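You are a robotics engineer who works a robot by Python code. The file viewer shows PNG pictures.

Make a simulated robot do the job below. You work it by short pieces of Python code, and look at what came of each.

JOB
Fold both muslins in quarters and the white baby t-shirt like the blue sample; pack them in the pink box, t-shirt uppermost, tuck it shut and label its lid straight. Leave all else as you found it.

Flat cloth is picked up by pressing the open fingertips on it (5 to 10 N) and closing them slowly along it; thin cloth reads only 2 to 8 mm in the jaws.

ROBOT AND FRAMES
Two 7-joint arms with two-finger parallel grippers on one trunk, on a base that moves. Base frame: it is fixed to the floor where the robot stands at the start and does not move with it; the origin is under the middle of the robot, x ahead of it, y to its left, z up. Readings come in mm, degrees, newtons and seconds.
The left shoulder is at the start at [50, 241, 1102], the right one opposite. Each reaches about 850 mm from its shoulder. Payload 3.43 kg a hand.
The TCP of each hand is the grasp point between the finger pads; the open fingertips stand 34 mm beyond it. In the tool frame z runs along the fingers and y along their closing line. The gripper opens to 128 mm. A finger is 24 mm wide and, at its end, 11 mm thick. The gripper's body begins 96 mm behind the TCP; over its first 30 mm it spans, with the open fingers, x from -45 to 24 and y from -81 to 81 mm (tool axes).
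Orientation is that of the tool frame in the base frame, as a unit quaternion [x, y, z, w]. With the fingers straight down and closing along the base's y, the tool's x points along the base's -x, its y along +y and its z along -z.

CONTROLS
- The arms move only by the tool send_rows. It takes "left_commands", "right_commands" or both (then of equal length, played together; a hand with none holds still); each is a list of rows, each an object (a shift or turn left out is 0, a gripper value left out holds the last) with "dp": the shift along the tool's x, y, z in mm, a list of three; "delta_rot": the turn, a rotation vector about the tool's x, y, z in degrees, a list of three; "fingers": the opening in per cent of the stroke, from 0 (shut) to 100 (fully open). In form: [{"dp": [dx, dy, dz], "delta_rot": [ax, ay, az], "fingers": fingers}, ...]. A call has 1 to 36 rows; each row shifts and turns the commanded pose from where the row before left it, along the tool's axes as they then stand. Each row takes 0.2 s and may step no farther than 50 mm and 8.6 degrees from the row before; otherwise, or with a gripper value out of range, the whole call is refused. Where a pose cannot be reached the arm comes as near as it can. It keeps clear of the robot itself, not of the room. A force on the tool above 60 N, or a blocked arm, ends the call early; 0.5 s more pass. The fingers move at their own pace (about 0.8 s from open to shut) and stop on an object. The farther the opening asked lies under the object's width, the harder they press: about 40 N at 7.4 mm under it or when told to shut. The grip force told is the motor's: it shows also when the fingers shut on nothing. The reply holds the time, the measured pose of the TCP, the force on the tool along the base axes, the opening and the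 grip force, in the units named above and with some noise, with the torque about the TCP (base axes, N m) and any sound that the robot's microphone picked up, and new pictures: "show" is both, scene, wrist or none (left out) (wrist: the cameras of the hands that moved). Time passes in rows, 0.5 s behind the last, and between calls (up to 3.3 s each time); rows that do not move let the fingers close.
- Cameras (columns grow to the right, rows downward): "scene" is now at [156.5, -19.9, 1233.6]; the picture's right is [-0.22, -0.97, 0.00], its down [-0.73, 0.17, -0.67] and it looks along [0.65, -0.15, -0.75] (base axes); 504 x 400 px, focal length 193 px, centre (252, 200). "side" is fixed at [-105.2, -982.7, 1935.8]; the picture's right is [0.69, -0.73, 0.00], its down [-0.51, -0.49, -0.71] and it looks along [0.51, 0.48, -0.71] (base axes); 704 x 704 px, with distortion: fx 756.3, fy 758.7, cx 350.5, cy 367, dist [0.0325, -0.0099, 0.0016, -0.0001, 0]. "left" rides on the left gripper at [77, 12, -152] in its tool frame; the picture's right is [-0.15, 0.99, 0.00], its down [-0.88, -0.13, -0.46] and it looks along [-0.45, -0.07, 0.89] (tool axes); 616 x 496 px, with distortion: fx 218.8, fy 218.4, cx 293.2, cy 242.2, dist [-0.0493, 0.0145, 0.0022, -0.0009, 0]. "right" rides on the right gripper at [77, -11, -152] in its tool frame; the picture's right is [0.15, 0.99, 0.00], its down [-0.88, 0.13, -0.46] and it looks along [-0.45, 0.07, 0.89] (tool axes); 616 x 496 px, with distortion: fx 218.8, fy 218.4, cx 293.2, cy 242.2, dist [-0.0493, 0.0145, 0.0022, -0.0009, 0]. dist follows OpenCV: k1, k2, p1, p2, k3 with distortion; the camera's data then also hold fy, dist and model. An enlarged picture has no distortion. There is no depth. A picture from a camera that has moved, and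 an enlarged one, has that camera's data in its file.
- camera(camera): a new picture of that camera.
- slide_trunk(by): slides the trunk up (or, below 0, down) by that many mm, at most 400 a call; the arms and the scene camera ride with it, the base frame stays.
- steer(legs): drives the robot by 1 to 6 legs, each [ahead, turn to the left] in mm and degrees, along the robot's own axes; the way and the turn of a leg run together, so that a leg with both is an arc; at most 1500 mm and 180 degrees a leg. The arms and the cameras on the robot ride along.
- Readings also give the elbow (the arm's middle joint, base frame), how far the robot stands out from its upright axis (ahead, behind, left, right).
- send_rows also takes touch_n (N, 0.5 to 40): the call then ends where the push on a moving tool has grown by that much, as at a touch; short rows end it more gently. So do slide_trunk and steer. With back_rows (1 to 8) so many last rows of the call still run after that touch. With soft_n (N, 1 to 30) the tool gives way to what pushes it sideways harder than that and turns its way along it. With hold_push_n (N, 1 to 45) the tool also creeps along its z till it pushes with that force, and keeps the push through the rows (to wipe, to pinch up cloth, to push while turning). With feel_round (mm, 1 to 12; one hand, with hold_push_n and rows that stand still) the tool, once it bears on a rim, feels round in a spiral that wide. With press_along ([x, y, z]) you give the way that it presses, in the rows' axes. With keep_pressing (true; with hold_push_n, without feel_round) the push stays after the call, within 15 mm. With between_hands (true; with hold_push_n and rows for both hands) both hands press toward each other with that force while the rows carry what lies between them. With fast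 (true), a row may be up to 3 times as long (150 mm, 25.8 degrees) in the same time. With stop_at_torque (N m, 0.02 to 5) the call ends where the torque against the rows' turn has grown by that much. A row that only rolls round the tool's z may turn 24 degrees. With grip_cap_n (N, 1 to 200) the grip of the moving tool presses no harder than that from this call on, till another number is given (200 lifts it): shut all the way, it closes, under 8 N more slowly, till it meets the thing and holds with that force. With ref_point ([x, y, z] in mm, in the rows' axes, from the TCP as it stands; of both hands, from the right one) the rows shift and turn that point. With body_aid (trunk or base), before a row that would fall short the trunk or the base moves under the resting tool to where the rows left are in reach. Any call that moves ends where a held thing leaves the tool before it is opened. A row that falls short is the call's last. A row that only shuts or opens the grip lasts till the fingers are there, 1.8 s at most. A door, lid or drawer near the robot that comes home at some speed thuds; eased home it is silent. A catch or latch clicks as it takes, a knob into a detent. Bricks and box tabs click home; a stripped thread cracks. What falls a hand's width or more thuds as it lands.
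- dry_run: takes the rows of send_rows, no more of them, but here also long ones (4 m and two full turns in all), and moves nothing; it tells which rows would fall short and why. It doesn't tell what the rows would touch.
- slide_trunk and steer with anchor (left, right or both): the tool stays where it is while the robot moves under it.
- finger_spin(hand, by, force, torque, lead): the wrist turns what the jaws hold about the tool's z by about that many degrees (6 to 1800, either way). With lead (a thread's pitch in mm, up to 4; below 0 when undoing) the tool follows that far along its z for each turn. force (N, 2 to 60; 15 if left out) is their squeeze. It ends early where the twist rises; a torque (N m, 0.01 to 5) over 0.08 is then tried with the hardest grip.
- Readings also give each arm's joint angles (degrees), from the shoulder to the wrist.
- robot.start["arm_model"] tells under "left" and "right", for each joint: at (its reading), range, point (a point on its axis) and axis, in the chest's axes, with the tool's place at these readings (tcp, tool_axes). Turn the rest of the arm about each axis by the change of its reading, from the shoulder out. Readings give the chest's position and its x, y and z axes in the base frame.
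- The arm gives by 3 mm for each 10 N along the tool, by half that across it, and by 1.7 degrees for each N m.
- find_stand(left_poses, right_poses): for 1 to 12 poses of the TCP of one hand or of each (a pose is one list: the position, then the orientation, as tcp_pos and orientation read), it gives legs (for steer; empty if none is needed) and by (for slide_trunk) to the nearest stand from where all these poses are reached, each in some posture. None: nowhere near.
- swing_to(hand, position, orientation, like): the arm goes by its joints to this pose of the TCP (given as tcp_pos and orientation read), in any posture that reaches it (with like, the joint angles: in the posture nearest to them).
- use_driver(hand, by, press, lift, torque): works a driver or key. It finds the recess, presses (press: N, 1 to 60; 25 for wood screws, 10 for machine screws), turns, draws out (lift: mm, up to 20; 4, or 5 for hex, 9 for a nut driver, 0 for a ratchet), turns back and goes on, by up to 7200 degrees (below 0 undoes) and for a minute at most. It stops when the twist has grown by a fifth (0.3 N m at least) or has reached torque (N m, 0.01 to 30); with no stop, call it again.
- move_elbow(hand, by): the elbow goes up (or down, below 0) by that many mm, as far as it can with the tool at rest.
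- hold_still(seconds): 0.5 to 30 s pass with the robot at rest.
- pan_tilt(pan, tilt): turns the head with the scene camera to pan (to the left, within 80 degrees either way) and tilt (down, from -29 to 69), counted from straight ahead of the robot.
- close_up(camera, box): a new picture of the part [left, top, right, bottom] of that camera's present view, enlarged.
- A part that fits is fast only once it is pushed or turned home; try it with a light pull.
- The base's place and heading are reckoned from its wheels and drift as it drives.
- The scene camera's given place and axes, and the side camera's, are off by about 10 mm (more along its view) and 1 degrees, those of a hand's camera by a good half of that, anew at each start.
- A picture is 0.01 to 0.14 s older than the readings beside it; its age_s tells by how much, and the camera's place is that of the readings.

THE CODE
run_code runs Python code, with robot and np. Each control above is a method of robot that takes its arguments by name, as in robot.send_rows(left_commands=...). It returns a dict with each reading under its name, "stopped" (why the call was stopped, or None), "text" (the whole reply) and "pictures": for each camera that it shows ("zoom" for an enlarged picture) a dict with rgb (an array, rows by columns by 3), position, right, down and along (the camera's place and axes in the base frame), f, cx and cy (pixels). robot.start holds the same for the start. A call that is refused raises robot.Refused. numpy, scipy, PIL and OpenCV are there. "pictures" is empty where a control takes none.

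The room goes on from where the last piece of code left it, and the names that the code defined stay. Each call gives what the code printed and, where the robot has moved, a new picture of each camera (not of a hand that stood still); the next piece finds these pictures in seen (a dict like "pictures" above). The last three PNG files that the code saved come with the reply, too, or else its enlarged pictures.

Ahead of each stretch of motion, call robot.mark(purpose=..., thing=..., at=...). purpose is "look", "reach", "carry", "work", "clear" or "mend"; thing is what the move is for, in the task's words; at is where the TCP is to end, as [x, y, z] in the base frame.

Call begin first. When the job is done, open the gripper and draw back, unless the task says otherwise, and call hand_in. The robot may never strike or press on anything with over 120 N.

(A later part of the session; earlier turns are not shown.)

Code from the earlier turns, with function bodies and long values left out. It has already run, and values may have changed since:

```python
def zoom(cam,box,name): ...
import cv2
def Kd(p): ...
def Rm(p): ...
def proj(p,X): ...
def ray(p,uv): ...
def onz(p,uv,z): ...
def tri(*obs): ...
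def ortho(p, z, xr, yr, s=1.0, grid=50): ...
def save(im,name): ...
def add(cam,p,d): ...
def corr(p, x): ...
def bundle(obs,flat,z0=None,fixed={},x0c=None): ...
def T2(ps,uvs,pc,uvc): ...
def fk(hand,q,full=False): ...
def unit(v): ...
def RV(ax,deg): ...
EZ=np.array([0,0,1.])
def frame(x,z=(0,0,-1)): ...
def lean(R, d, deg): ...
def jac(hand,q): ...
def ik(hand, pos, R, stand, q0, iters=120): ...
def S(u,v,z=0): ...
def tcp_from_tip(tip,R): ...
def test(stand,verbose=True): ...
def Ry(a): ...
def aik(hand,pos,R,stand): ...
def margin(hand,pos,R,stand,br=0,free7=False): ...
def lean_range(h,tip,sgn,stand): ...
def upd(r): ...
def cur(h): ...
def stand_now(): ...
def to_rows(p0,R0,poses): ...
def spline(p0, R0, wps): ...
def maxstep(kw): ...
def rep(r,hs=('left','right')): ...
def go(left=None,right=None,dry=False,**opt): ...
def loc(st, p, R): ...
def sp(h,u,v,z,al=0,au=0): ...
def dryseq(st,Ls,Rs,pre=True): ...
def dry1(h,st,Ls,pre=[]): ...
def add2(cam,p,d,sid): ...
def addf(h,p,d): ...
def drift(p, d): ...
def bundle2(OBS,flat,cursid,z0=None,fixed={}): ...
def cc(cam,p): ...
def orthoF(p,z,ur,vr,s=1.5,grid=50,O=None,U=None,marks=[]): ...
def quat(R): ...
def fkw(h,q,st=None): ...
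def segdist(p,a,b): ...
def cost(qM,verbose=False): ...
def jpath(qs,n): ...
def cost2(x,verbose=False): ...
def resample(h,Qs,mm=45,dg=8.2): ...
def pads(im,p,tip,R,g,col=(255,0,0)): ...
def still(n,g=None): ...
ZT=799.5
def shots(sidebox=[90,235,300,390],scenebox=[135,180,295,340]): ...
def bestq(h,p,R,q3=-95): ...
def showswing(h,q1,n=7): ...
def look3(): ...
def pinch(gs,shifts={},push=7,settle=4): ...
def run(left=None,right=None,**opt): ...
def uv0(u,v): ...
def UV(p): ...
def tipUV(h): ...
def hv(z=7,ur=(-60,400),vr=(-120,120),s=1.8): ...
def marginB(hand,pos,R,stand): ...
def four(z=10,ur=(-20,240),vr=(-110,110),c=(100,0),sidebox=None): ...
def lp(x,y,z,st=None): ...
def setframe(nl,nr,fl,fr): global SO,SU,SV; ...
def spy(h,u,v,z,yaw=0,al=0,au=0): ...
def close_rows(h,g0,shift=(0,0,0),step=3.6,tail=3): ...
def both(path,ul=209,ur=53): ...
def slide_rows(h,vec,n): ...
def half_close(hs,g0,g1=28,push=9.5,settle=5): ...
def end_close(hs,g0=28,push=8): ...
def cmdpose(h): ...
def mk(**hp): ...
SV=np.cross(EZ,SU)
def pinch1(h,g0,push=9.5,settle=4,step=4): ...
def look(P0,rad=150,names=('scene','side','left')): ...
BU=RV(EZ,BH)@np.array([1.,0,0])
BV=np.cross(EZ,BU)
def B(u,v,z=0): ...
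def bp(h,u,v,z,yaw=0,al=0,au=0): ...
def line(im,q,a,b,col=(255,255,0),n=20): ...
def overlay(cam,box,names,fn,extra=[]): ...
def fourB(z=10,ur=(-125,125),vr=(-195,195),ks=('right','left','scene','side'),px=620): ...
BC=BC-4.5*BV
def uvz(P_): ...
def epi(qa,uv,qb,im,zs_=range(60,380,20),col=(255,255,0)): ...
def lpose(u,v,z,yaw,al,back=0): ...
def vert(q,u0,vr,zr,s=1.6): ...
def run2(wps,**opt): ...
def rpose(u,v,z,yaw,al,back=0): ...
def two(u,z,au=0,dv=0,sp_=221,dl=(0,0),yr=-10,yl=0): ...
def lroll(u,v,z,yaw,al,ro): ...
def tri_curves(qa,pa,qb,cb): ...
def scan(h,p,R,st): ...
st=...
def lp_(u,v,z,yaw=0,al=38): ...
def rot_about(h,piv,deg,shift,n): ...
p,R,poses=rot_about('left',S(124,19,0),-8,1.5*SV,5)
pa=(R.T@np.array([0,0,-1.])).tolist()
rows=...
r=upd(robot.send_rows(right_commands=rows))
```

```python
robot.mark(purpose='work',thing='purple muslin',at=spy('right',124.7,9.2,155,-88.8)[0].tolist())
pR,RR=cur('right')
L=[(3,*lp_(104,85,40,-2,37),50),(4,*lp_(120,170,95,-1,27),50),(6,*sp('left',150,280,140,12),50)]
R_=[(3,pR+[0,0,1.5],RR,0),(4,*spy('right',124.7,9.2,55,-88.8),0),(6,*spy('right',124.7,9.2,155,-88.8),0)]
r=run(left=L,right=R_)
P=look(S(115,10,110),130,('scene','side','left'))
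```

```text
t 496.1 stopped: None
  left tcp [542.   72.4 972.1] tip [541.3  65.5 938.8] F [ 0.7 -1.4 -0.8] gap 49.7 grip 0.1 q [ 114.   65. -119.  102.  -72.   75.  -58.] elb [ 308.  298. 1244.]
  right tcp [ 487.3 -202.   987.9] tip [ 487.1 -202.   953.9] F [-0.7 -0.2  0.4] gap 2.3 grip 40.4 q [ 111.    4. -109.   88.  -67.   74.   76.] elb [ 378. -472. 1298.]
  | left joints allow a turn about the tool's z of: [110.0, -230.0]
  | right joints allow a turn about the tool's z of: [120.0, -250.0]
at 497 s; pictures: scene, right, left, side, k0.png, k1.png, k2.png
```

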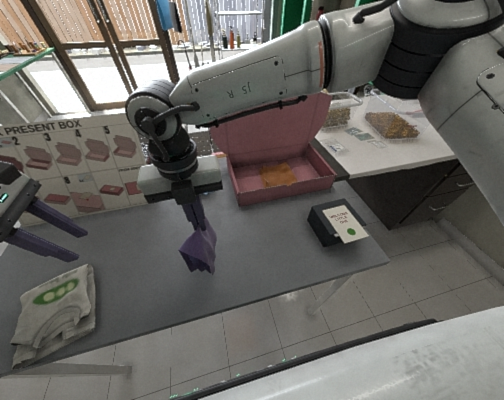

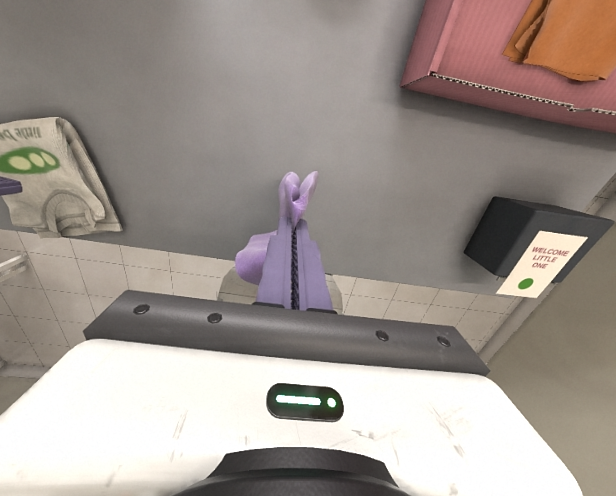

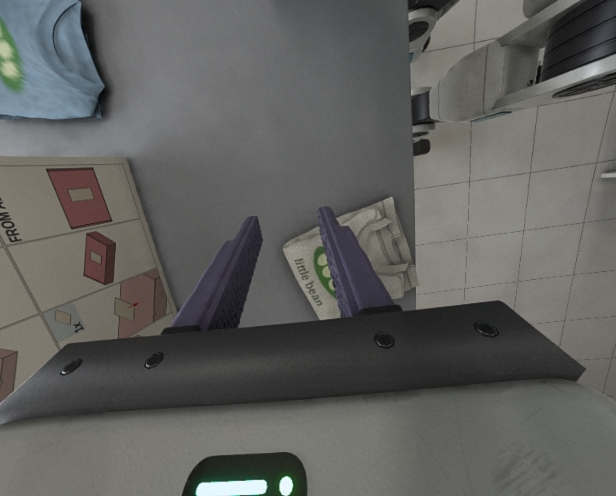

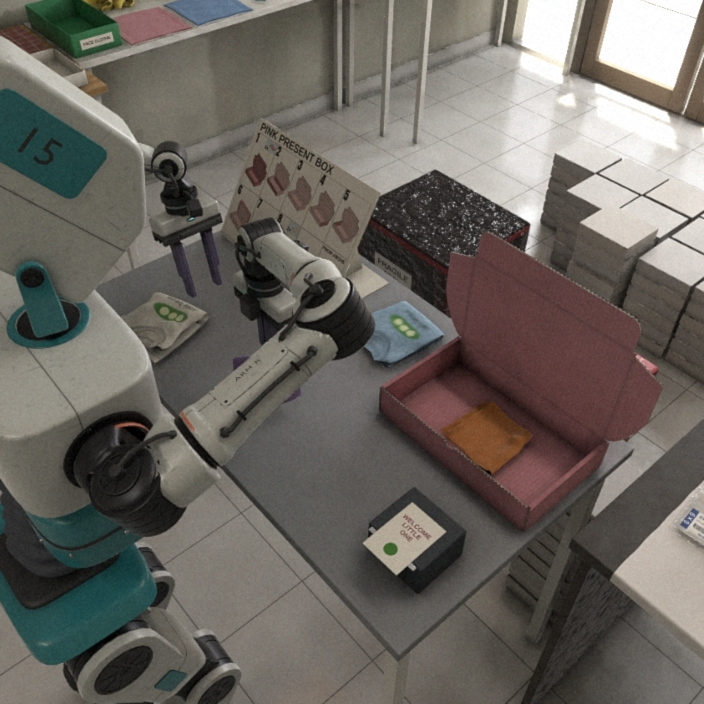

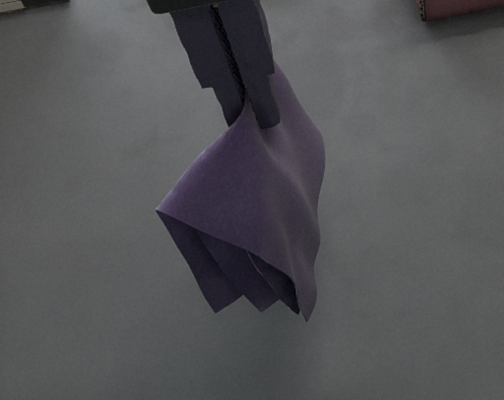

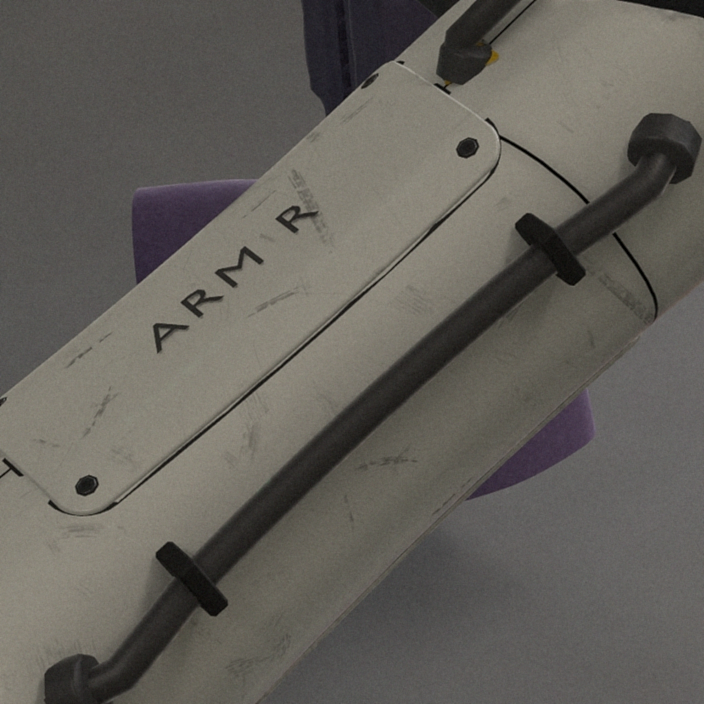

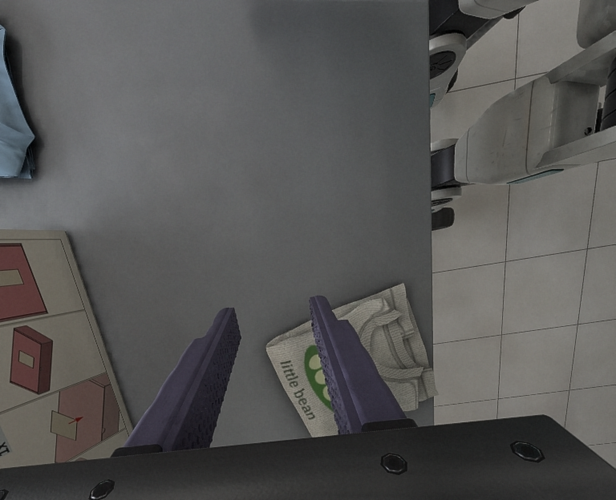

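```python
robot.mark(purpose='carry',thing='purple muslin',at=bp('right',10,215,150,-90,0,-8)[0].tolist())
r=upd(robot.steer(legs=[[63,10.3]])); rep(r); print(stand_now())
def BUV(p): 
    d=np.array(p)-np.array([BC[0],BC[1],ZT]); return np.array([d@BU,d@BV,d[2]])
p,R=cur('right'); print(BUV(p+34*R[:,2]))
```

```text
t 498.8 stopped: None
  left tcp [548.1 153.3 972.3] tip [548.5 146.6 939. ] F [-0.3 -0.7 -0.3] gap 49.7 grip 0.1 q [ 114.   65. -119.  102.  -72.   75.  -57.] elb [ 278.  332. 1244.]
  right tcp [ 544.7 -125.9  988. ] tip [ 544.6 -125.9  954. ] F [-0.5  0.3  0.8] gap 2.3 grip 39.6 q [ 111.    4. -109.   88.  -67.   74.   76.] elb [ 486. -411. 1298.]
(127.6, -191.1, 4.0, 1192.1)
[-222.7  383.   154.5]
at 499 s; pictures: scene, right, left, side
```

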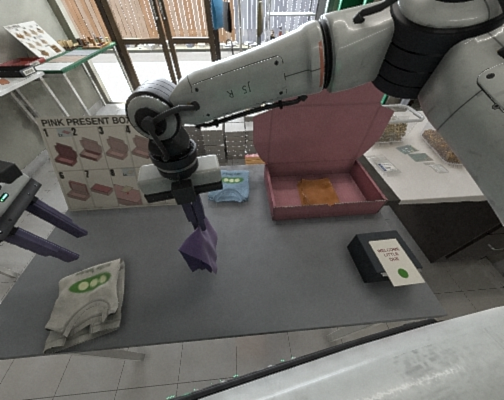

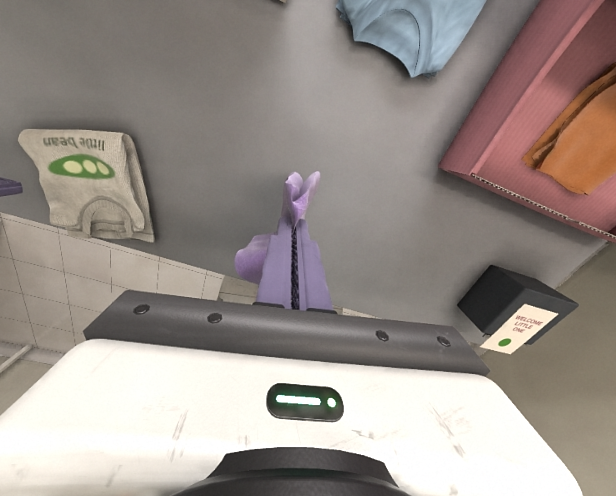

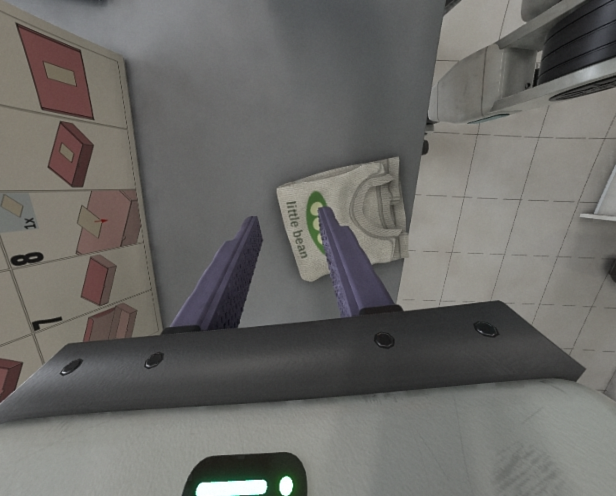

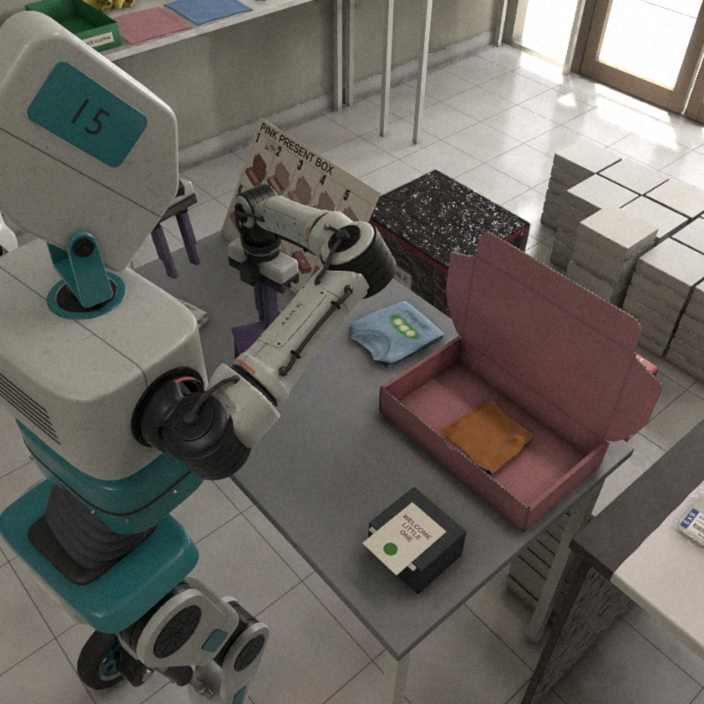

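```python
P=fourB(70,(-130,130),(-210,260),ks=('scene','side'))
```

```text
at 500 s; pictures: k1.png, k2.png, o1.png
```

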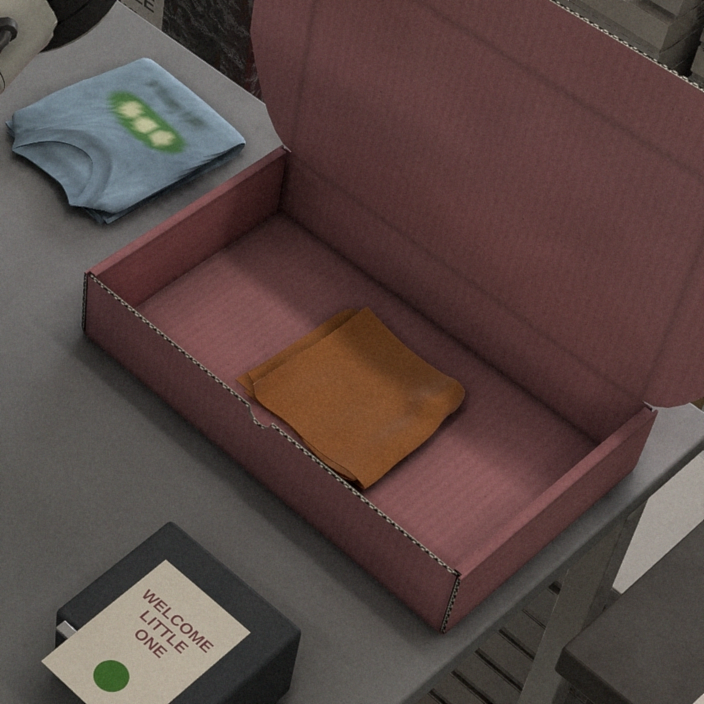

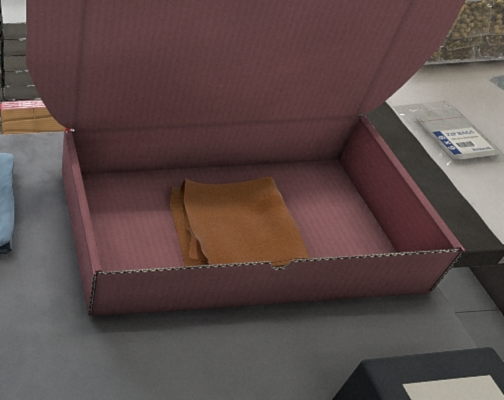

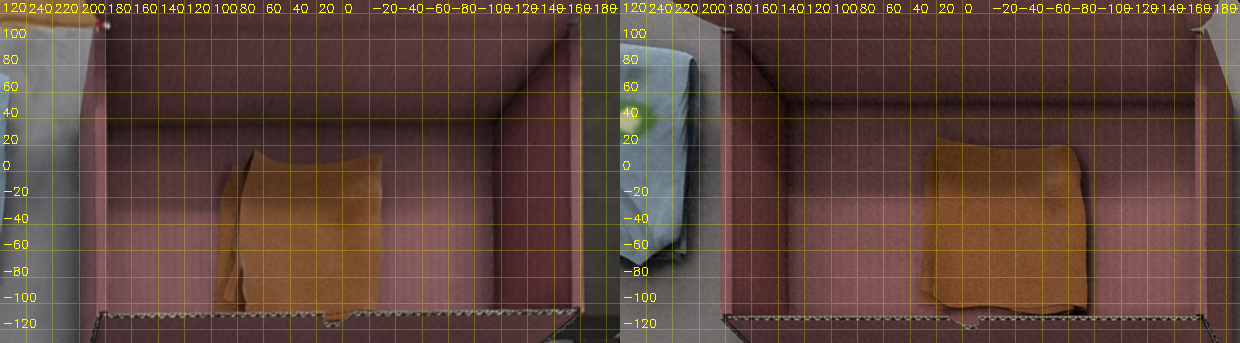

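```python
robot.mark(purpose='carry',thing='purple muslin',at=bp('right',12,144,88,-90,-6,-9)[0].tolist())
r=run(right=[(6,*bp('right',-70,300,172,-88,0,-6),0),(4,*bp('right',0,250,162,-90,0,-9),0),(4,*bp('right',12,196,130,-90,-2,-9),0),(5,*bp('right',12,146,90,-90,-6,-9),0)])
P=look(B(0,170,70),150,('scene','side','right'))
```

```text
t 504.2 stopped: None
  right tcp [ 751.  -385.8  922.5] tip [ 756.7 -382.9  889.1] F [ 0.5 -1.3  0.1] gap 2.3 grip 39.8 q [ 101.   34. -117.   71.  -76.   63.   43.] elb [ 470. -567. 1233.]
  | right joints allow a turn about the tool's z of: [140.0, -210.0]
at 505 s; pictures: scene, right, side, k0.png, k1.png, k2.png
```

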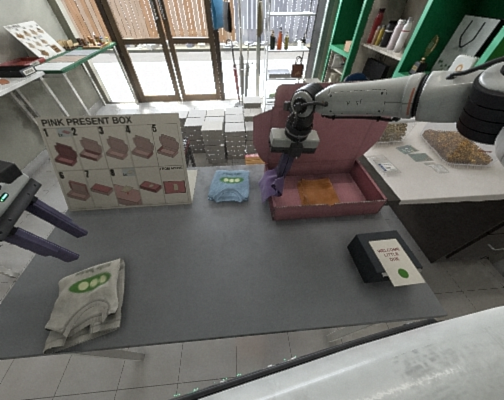

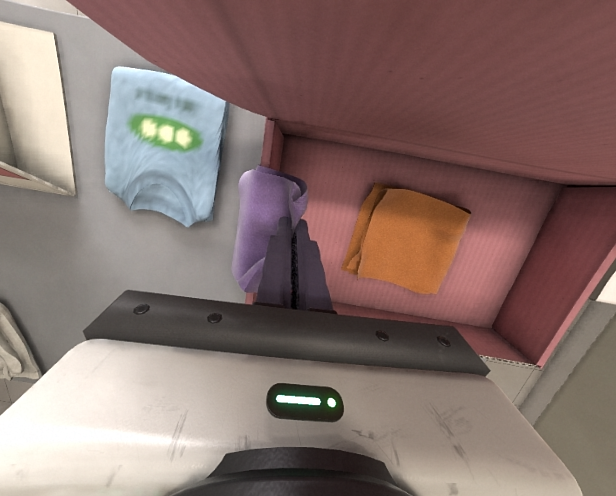

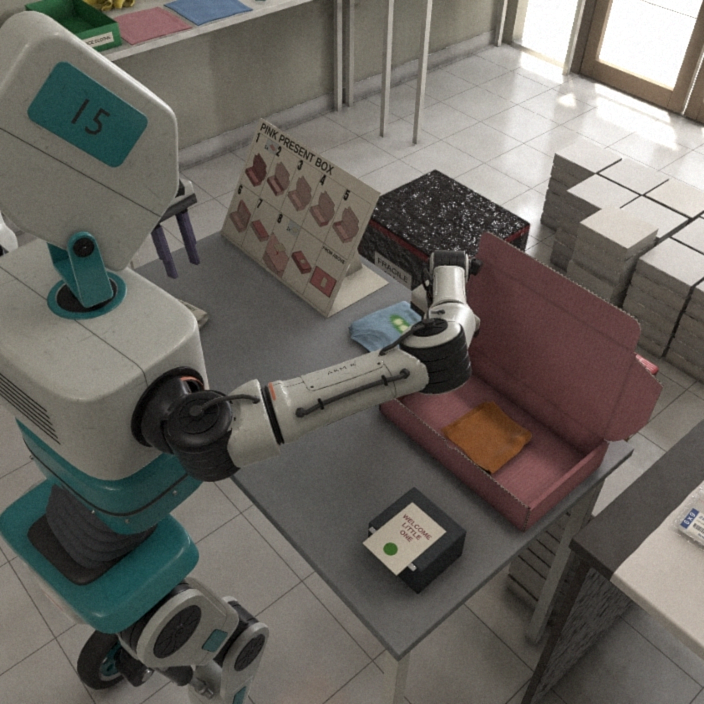

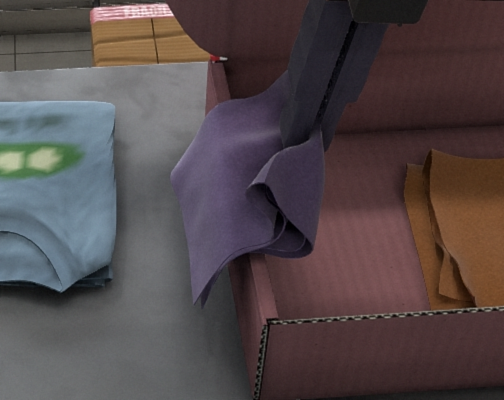

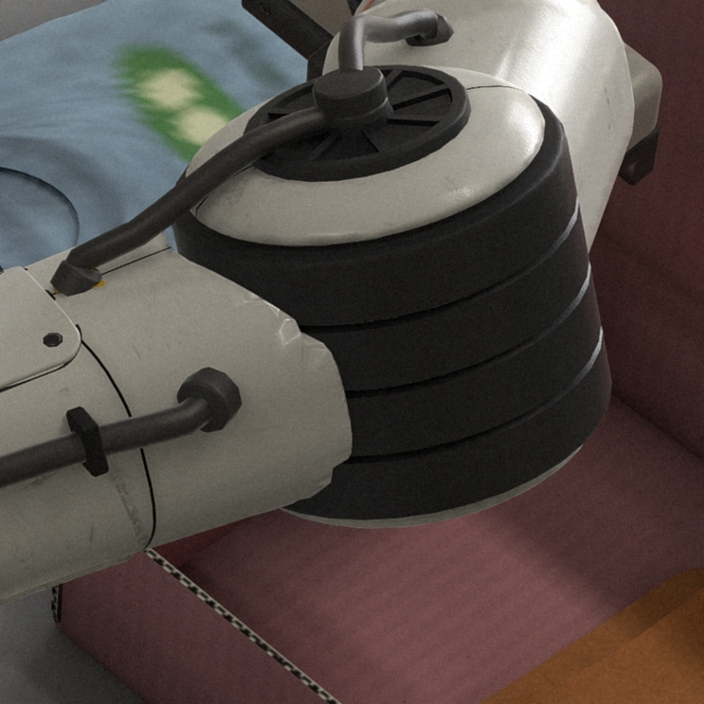

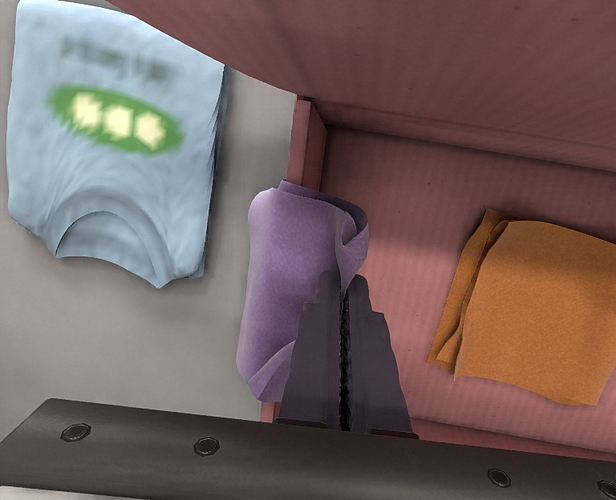

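```python
robot.mark(purpose='carry',thing='purple muslin',at=bp('right',13,0,46,-90,-30,-9)[0].tolist())
r=run(right=[(5,*bp('right',12,89,58,-90,-14,-9),0),(5,*bp('right',13,44,55,-90,-24,-9),0),(5,*bp('right',13,2,46,-90,-30,-9),0)])
P=look(B(0,40,30),130,('scene','side','right'))
```

```text
t 508.1 stopped: None
  right tcp [ 738.9 -543.6  873.8] tip [ 745.1 -526.9  844.9] F [ 0.2  0.3 -0.4] gap 2.3 grip 39.1 q [  81.   54. -100.   53.  -51.   64.   -7.] elb [ 407. -655. 1159.]
  | right joints allow a turn about the tool's z of: [190.0, -170.0]
at 508 s; pictures: scene, right, side, k0.png, k1.png, k2.png
```

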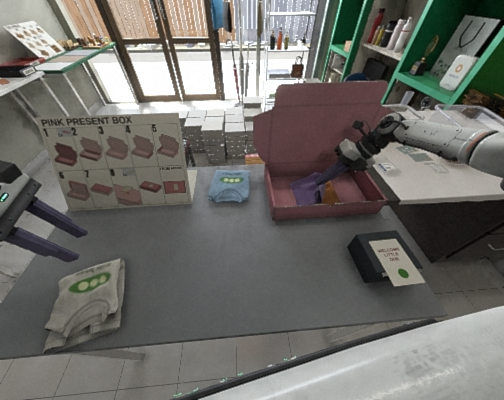

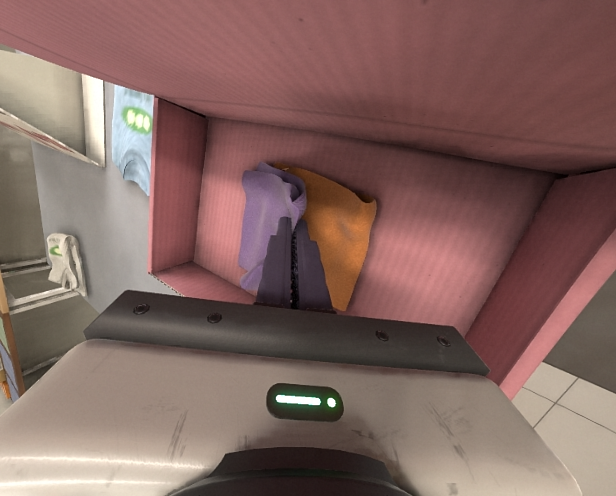

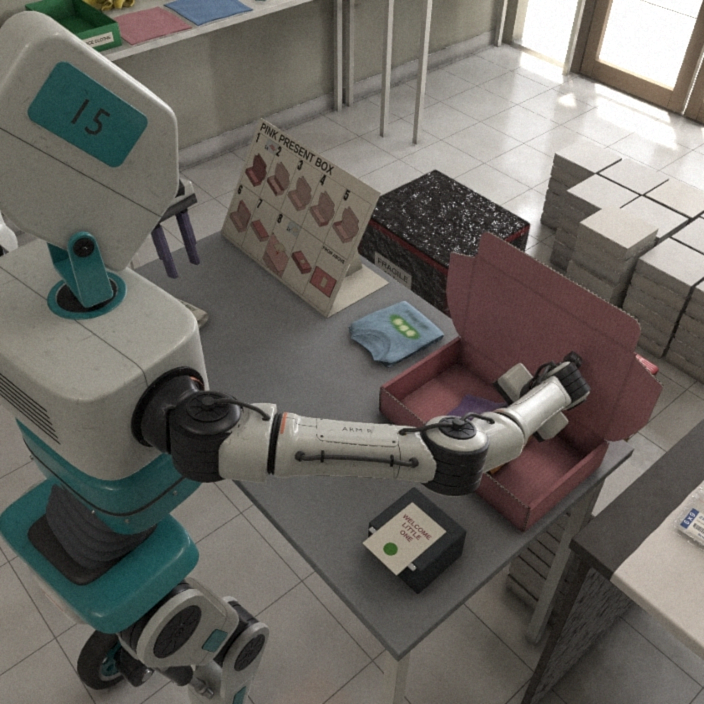

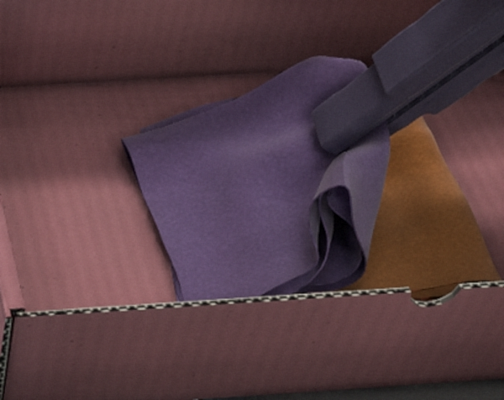

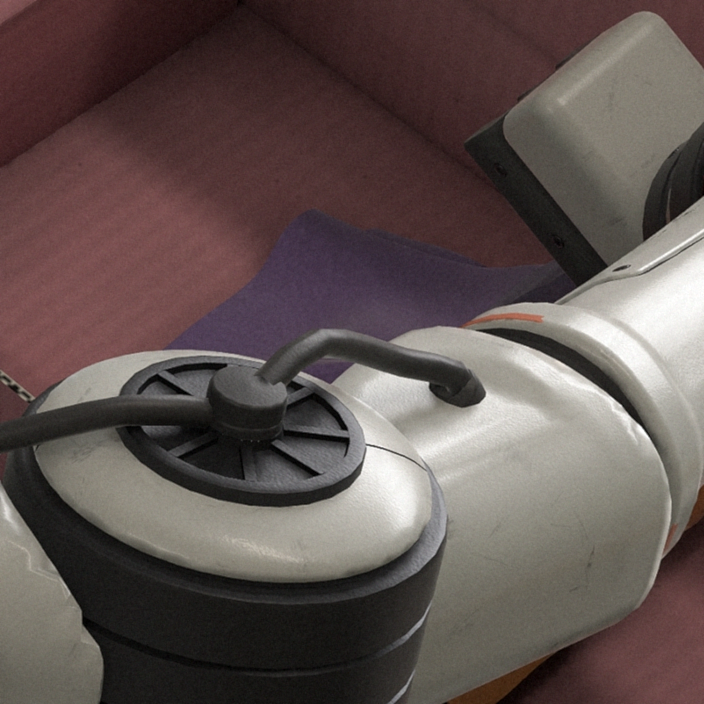

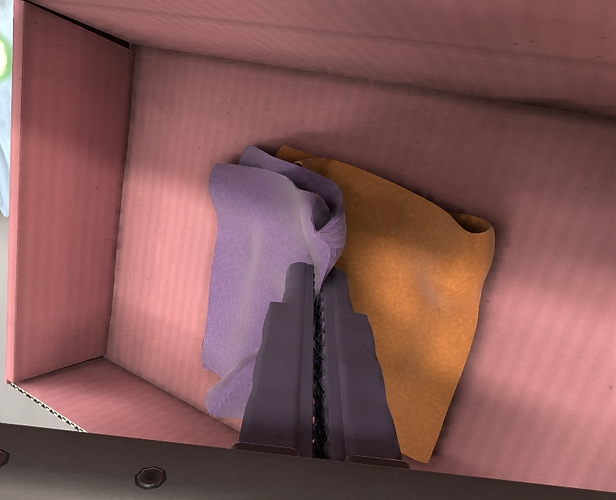

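```python
robot.mark(purpose='carry',thing='purple muslin',at=bp('right',14,-27,30,-80,-33,-8)[0].tolist())
r=run(right=[(5,*bp('right',14,-27,31,-80,-33,-8),0)])
P=look(B(0,10,30),130,('scene','side','right'))
```

```text
t 509.7 stopped: None
  right tcp [ 737.6 -573.7  858.6] tip [ 742.9 -555.6  830.3] F [ 0.4 -0.4  0.4] gap 2.3 grip 40.0 q [ 77.  50. -96.  38. -47.  71. -26.] elb [ 419. -639. 1140.]
  | right joints allow a turn about the tool's z of: [210.0, -150.0]
at 510 s; pictures: scene, right, side, k0.png, k1.png, k2.png
```

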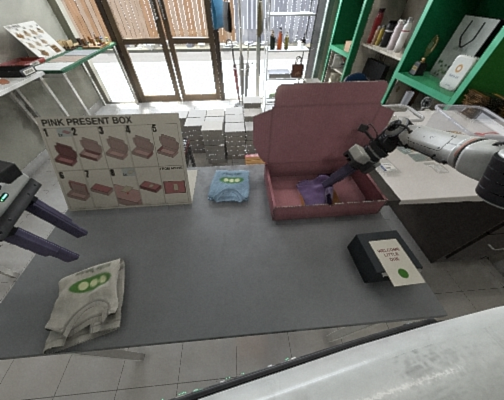

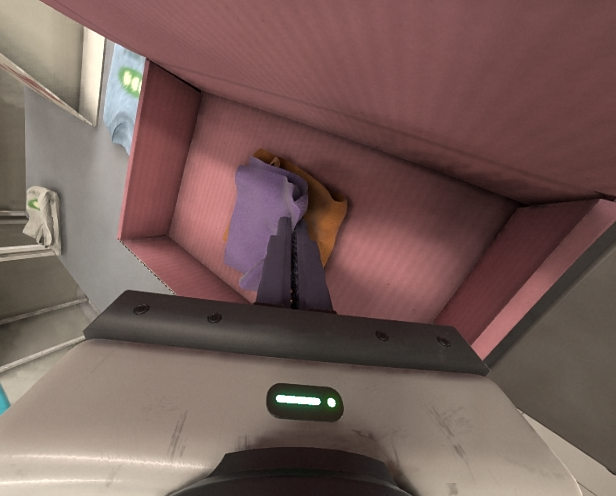

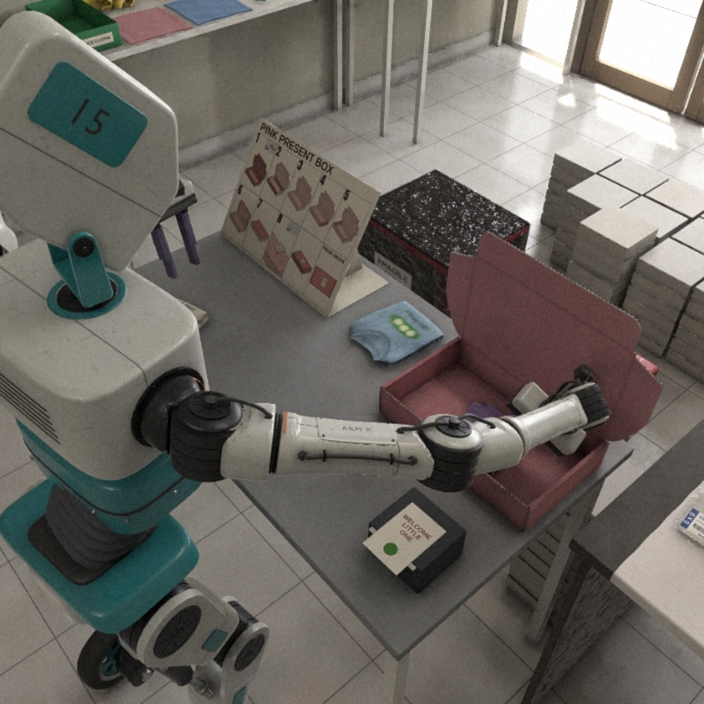

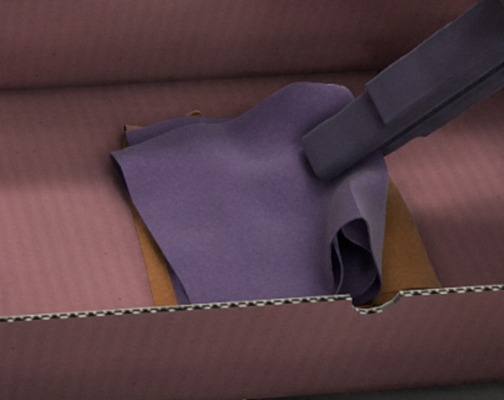

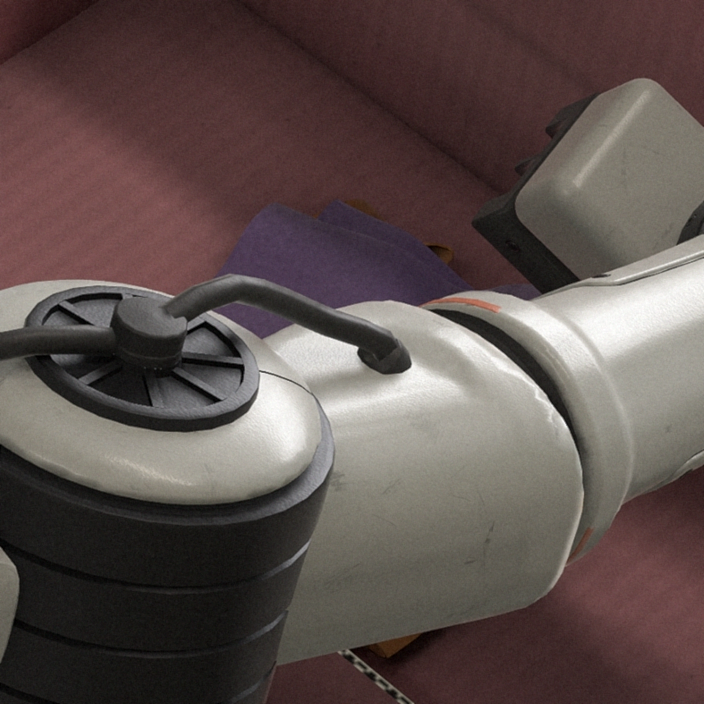

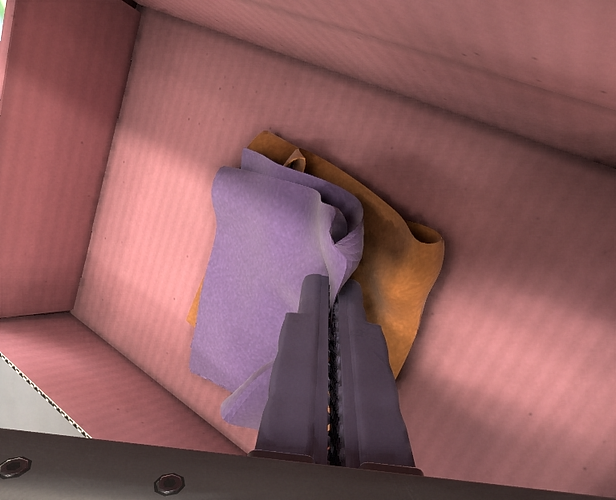

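```python
z=zoom('right',[230,135,320,205],'k0.png'); save(np.clip(z['rgb']*1.3,0,255).astype(np.uint8),'k0.png')
q=cc('side',robot.camera(camera='side')['pictures']['side']); uv=proj(q,[B(60,40,10)])[0]
z=zoom('side',[int(uv[0]-35),int(uv[1]-35),int(uv[0]+35),int(uv[1]+35)],'k1.png'); save(np.clip(z['rgb']*1.8,0,255).astype(np.uint8),'k1.png')
q=cc('scene',robot.camera(camera='scene')['pictures']['scene']); uv=proj(q,[B(10,10,15)])[0]
z=zoom('scene',[int(uv[0]-28),int(uv[1]-22),int(uv[0]+28),int(uv[1]+22)],'k2.png'); save(np.clip(cv2.resize(z['rgb'],None,fx=1.5,fy=1.5)*1.8,0,255).astype(np.uint8),'k2.png')
```

```text
at 510 s; pictures: k0.png, k1.png, k2.png
```

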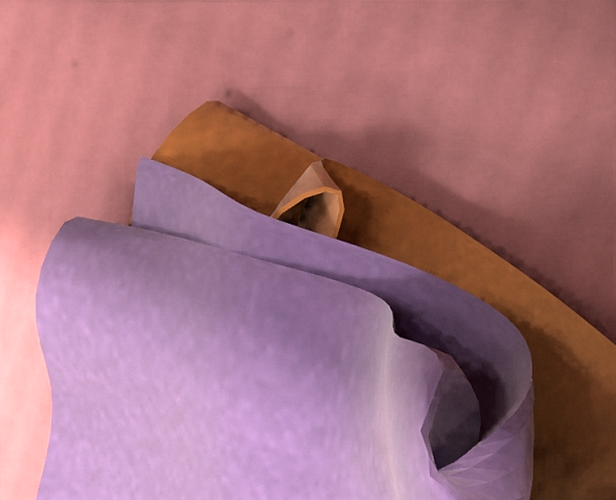

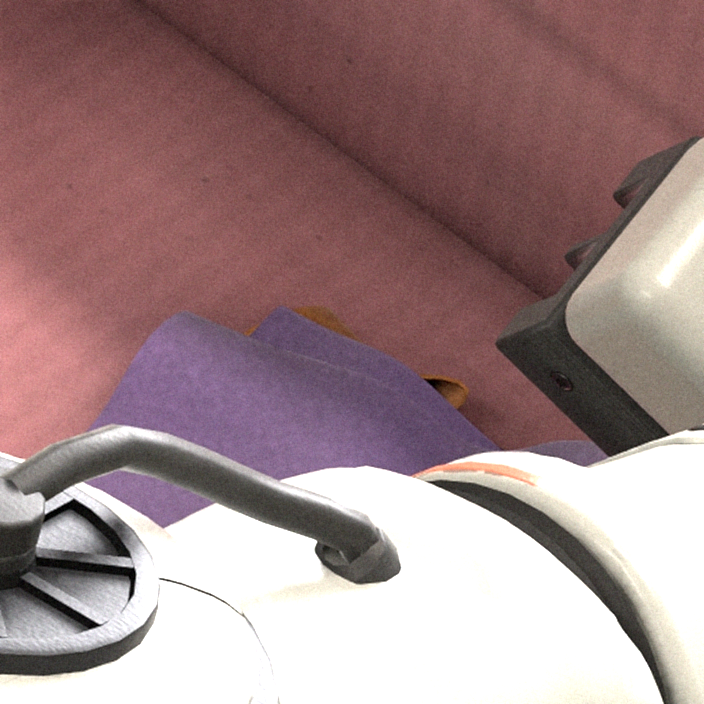

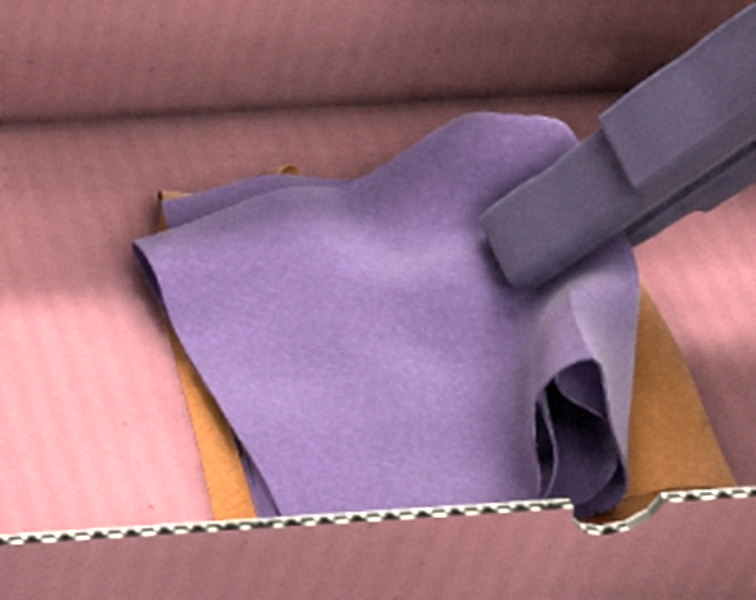

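```python
robot.mark(purpose='mend',thing='purple muslin',at=bp('right',10,112,128,-88,-10,-9)[0].tolist())
r=run(right=[(3,*bp('right',13,-8,52,-84,-28,-8),0),(3,*bp('right',12,18,75,-88,-22,-9),0),(3,*bp('right',12,50,92,-88,-16,-9),0),(3,*bp('right',11,82,106,-88,-12,-9),0),(3,*bp('right',10,112,124,-88,-10,-9),0)])
P=look(B(0,50,40),130,('scene','side','right'))
```

```text
t 513.3 stopped: None
  right tcp [ 745.4 -422.1  956.4] tip [ 751.4 -416.8  923.3] F [ 0.2  0.3 -0.2] gap 2.3 grip 39.8 q [ 103.   42. -113.   74.  -75.   65.   35.] elb [ 447. -606. 1239.]
  | right joints allow a turn about the tool's z of: [140.0, -200.0]
at 514 s; pictures: scene, right, side, k0.png, k1.png, k2.png
```

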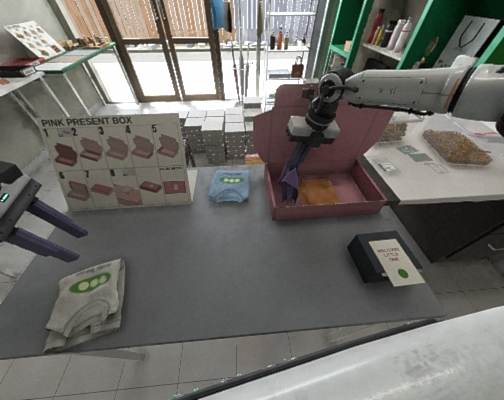

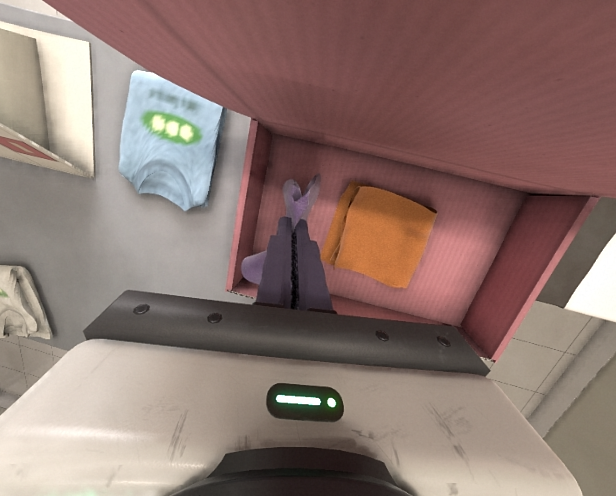

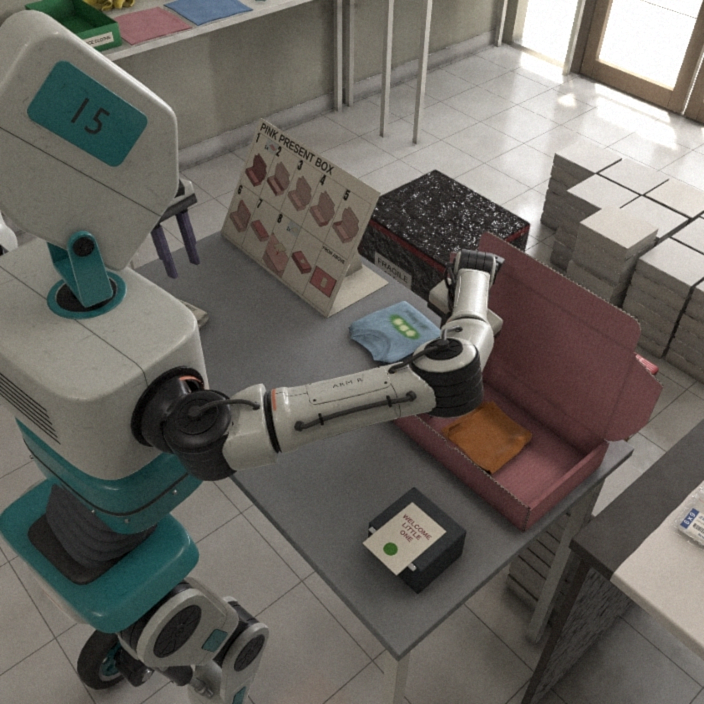

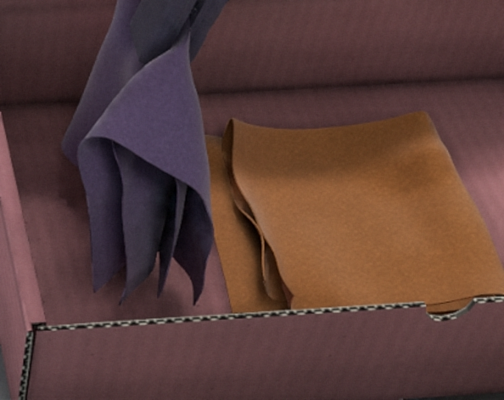

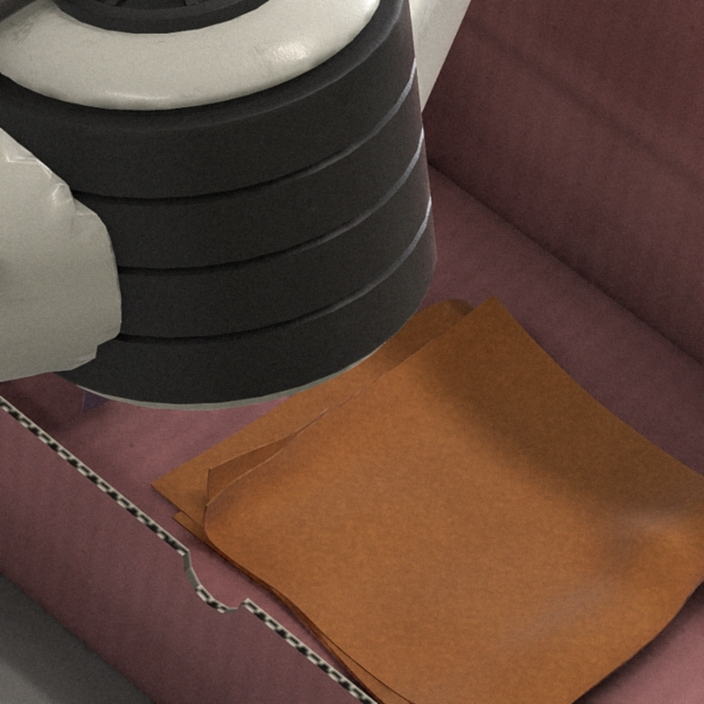

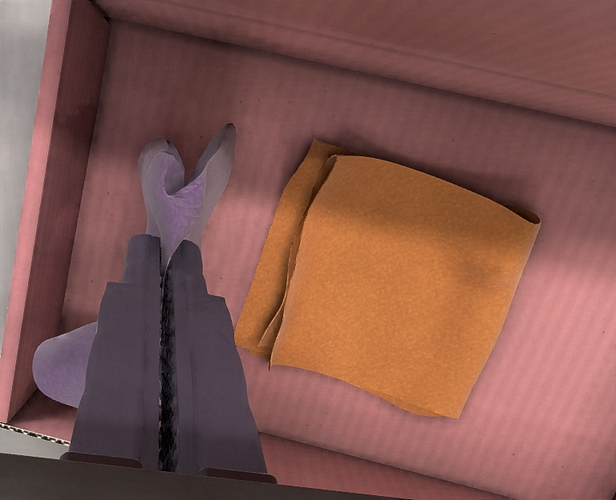

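```python
P=fourB(8,(-110,110),(-110,110),ks=('right','side'),px=520)
W1=[(4,*bp('right',10,60,172,-90,-4,-9),0),(6,*bp('right',10,-120,188,-90,8,-9),0),(5,*bp('right',10,-228,178,-90,16,-9),0),(3,*bp('right',11,-222,148,-90,17,-9),0),(4,*bp('right',12,-186,122,-90,18,-9),0),(5,*bp('right',12,-140,90,-90,18,-9),0)]
W2=[(5,*bp('right',12,-88,66,-90,20,-9),0),(4,*bp('right',12,-45,72,-90,22,-9),0),(4,*bp('right',12,-10,62,-90,26,-9),0),(4,*bp('right',12,28,34,-90,32,-9),0)]
go(right=W1,dry=True)
st=stand_now()
for w in W1+W2: print(np.round(BUV(w[1])),scan('right',w[1],w[2],st))
```

```text
Traceback (most recent call last):
  File "code196", line 1, in <module>
    P=fourB(8,(-110,110),(-110,110),ks=('right','side'),px=520)
  File "code100", line 12, in fourB
    save(P['side']['rgb'],'k1.png'); save(P['scene']['rgb'],'k2.png')
                                          ~^^^^^^^^^
KeyError: 'scene'
at 516 s; pictures: k1.png
```

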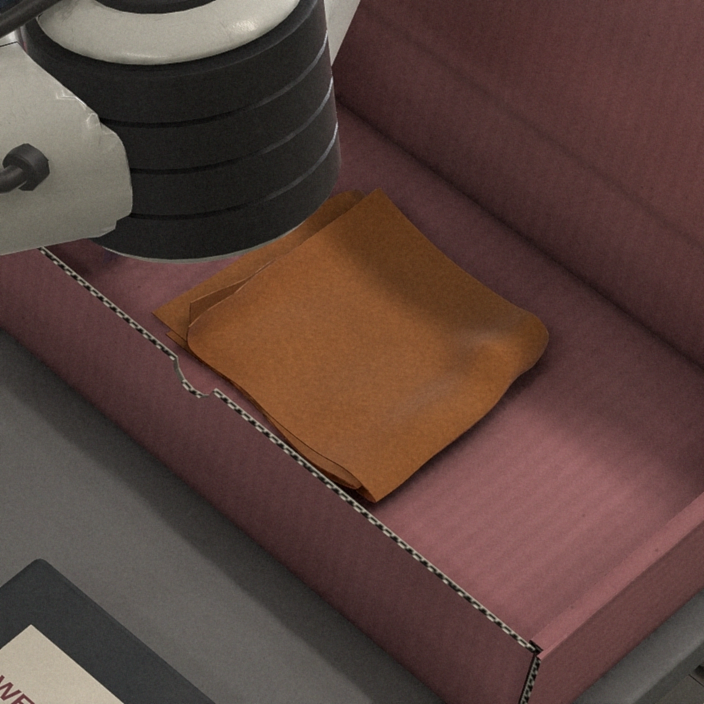

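```python
P=fourB(8,(-110,110),(-110,110),ks=('right','side','scene'),px=480)
W1=[(4,*bp('right',10,60,172,-90,-4,-9),0),(6,*bp('right',10,-120,188,-90,8,-9),0),(5,*bp('right',10,-228,178,-90,16,-9),0),(3,*bp('right',11,-222,148,-90,17,-9),0),(4,*bp('right',12,-186,122,-90,18,-9),0),(5,*bp('right',12,-140,90,-90,18,-9),0)]
W2=[(5,*bp('right',12,-88,66,-90,20,-9),0),(4,*bp('right',12,-45,72,-90,22,-9),0),(4,*bp('right',12,-10,62,-90,26,-9),0),(4,*bp('right',12,28,34,-90,32,-9),0)]
go(right=W1,dry=True)
st=stand_now()
for w in W1+W2: print(np.round(BUV(w[1])),scan('right',w[1],w[2],st))
```

```text
{'right_commands': (np.float64(33.3), np.float64(2.0), 27)}
every row is in reach
[  5.  58. 205.] ['b0 q3[-135..-41] best m36 [104, 45, -105, 73, -81, 78, 36] Ez1244', 'b1 q3[-135..-41] best m28 [94, 46, -88, 73, 89, -86, -144] Ez1209']
[   5. -115.  221.] ['b0 q3[-138..-43] best m31 [109, 55, -111, 66, -89, 84, 20] Ez1248', 'b0 q3[49..138] best m20 [117, -3, 125, 66, 50, 62, -39] Ez1322', 'b1 q3[-138..-59] best m11 [109, 55, -111, 66, 91, -84, -160] Ez1248', 'b1 q3[49..138] best m20 [117, -3, 125, 66, -130, -62, 141] Ez1322']
[   5. -219.  210.] ['b0 q3[-134..-18] best m32 [106, 58, -111, 58, -96, 82, 10] Ez1236', 'b0 q3[26..136] best m28 [109, 6, 117, 58, 52, 60, -43] Ez1285', 'b1 q3[26..136] best m28 [109, 6, 117, 58, -128, -60, 137] Ez1285']
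[   6. -212.  180.] ['b0 q3[-137..-20] best m34 [101, 58, -108, 59, -99, 80, 13] Ez1221', 'b0 q3[24..138] best m27 [107, 5, 119, 59, 53, 56, -42] Ez1272', 'b1 q3[11..138] best m27 [107, 5, 119, 59, -127, -56, 138] Ez1272']
[   7. -175.  154.] ['b0 q3[-134..-20] best m35 [100, 56, -111, 64, -99, 78, 21] Ez1218', 'b0 q3[24..137] best m23 [68, 1, 54, 64, 120, 91, -42] Ez1086', 'b1 q3[-134..-72] best m13 [109, 53, -129, 64, 91, -72, -159] Ez1247', 'b1 q3[11..137] best m23 [68, 1, 54, 64, -60, -91, 138] Ez1086']
[   7. -129.  122.] ['b0 q3[-136..-25] best m37 [95, 53, -109, 68, -102, 77, 28] Ez1204', 'b0 q3[19..137] best m20 [60, -3, 46, 68, 127, 93, -35] Ez1050', 'b1 q3[-136..-43] best m21 [102, 51, -121, 68, 84, -73, -151] Ez1224', 'b1 q3[13..137] best m20 [60, -3, 46, 68, -53, -93, 145] Ez1050']
[  7. -76.  98.] ['b0 q3[-137..-33] best m36 [91, 47, -107, 70, -106, 79, 37] Ez1191', 'b0 q3[16..54] best m18 [52, -4, 33, 70, 135, 97, -25] Ez1016', 'b0 q3[126..137] best m12 [105, -11, 133, 70, 41, 42, -23] Ez1257', 'b1 q3[-137..-33] best m29 [94, 47, -113, 70, 78, -77, -142] Ez1201', 'b1 q3[19..54] best m17 [53, -6, 36, 70, -49, -95, 154] Ez1021', 'b1 q3[126..137] best m12 [105, -11, 133, 70, -139, -42, 157] Ez1257']
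[  7. -32. 103.] ['b0 q3[-136..-37] best m34 [94, 41, -112, 70, -103, 80, 43] Ez1203', 'b0 q3[9..39] best m15 [51, -7, 26, 70, 134, 100, -18] Ez1011', 'b1 q3[-136..-37] best m34 [94, 41, -112, 70, 77, -80, -137] Ez1203', 'b1 q3[22..39] best m12 [53, -11, 33, 70, -52, -96, 158] Ez1021']
[ 7.  5. 92.] ['b0 q3[-137..-49] best m31 [91, 34, -111, 68, -106, 84, 48] Ez1192', 'b0 q3[1..29] best m14 [49, -9, 19, 68, 133, 100, -11] Ez1004', 'b1 q3[-137..-49] best m31 [91, 34, -111, 68, 74, -84, -132] Ez1192']
[ 7. 46. 62.] ['b0 q3[-135..-58] best m29 [88, 23, -115, 59, -106, 85, 53] Ez1173', 'b0 q3[-9..18] best m14 [47, -7, 4, 59, 138, 100, 4] Ez997', 'b1 q3[-135..-46] best m29 [88, 23, -115, 59, 74, -85, -127] Ez1173', 'b1 q3[-20..-20] best m8 [49, 7, -20, 59, -14, -107, -164] Ez1003']
at 516 s; pictures: scene, side, k1.png, k2.png, o1.png
```

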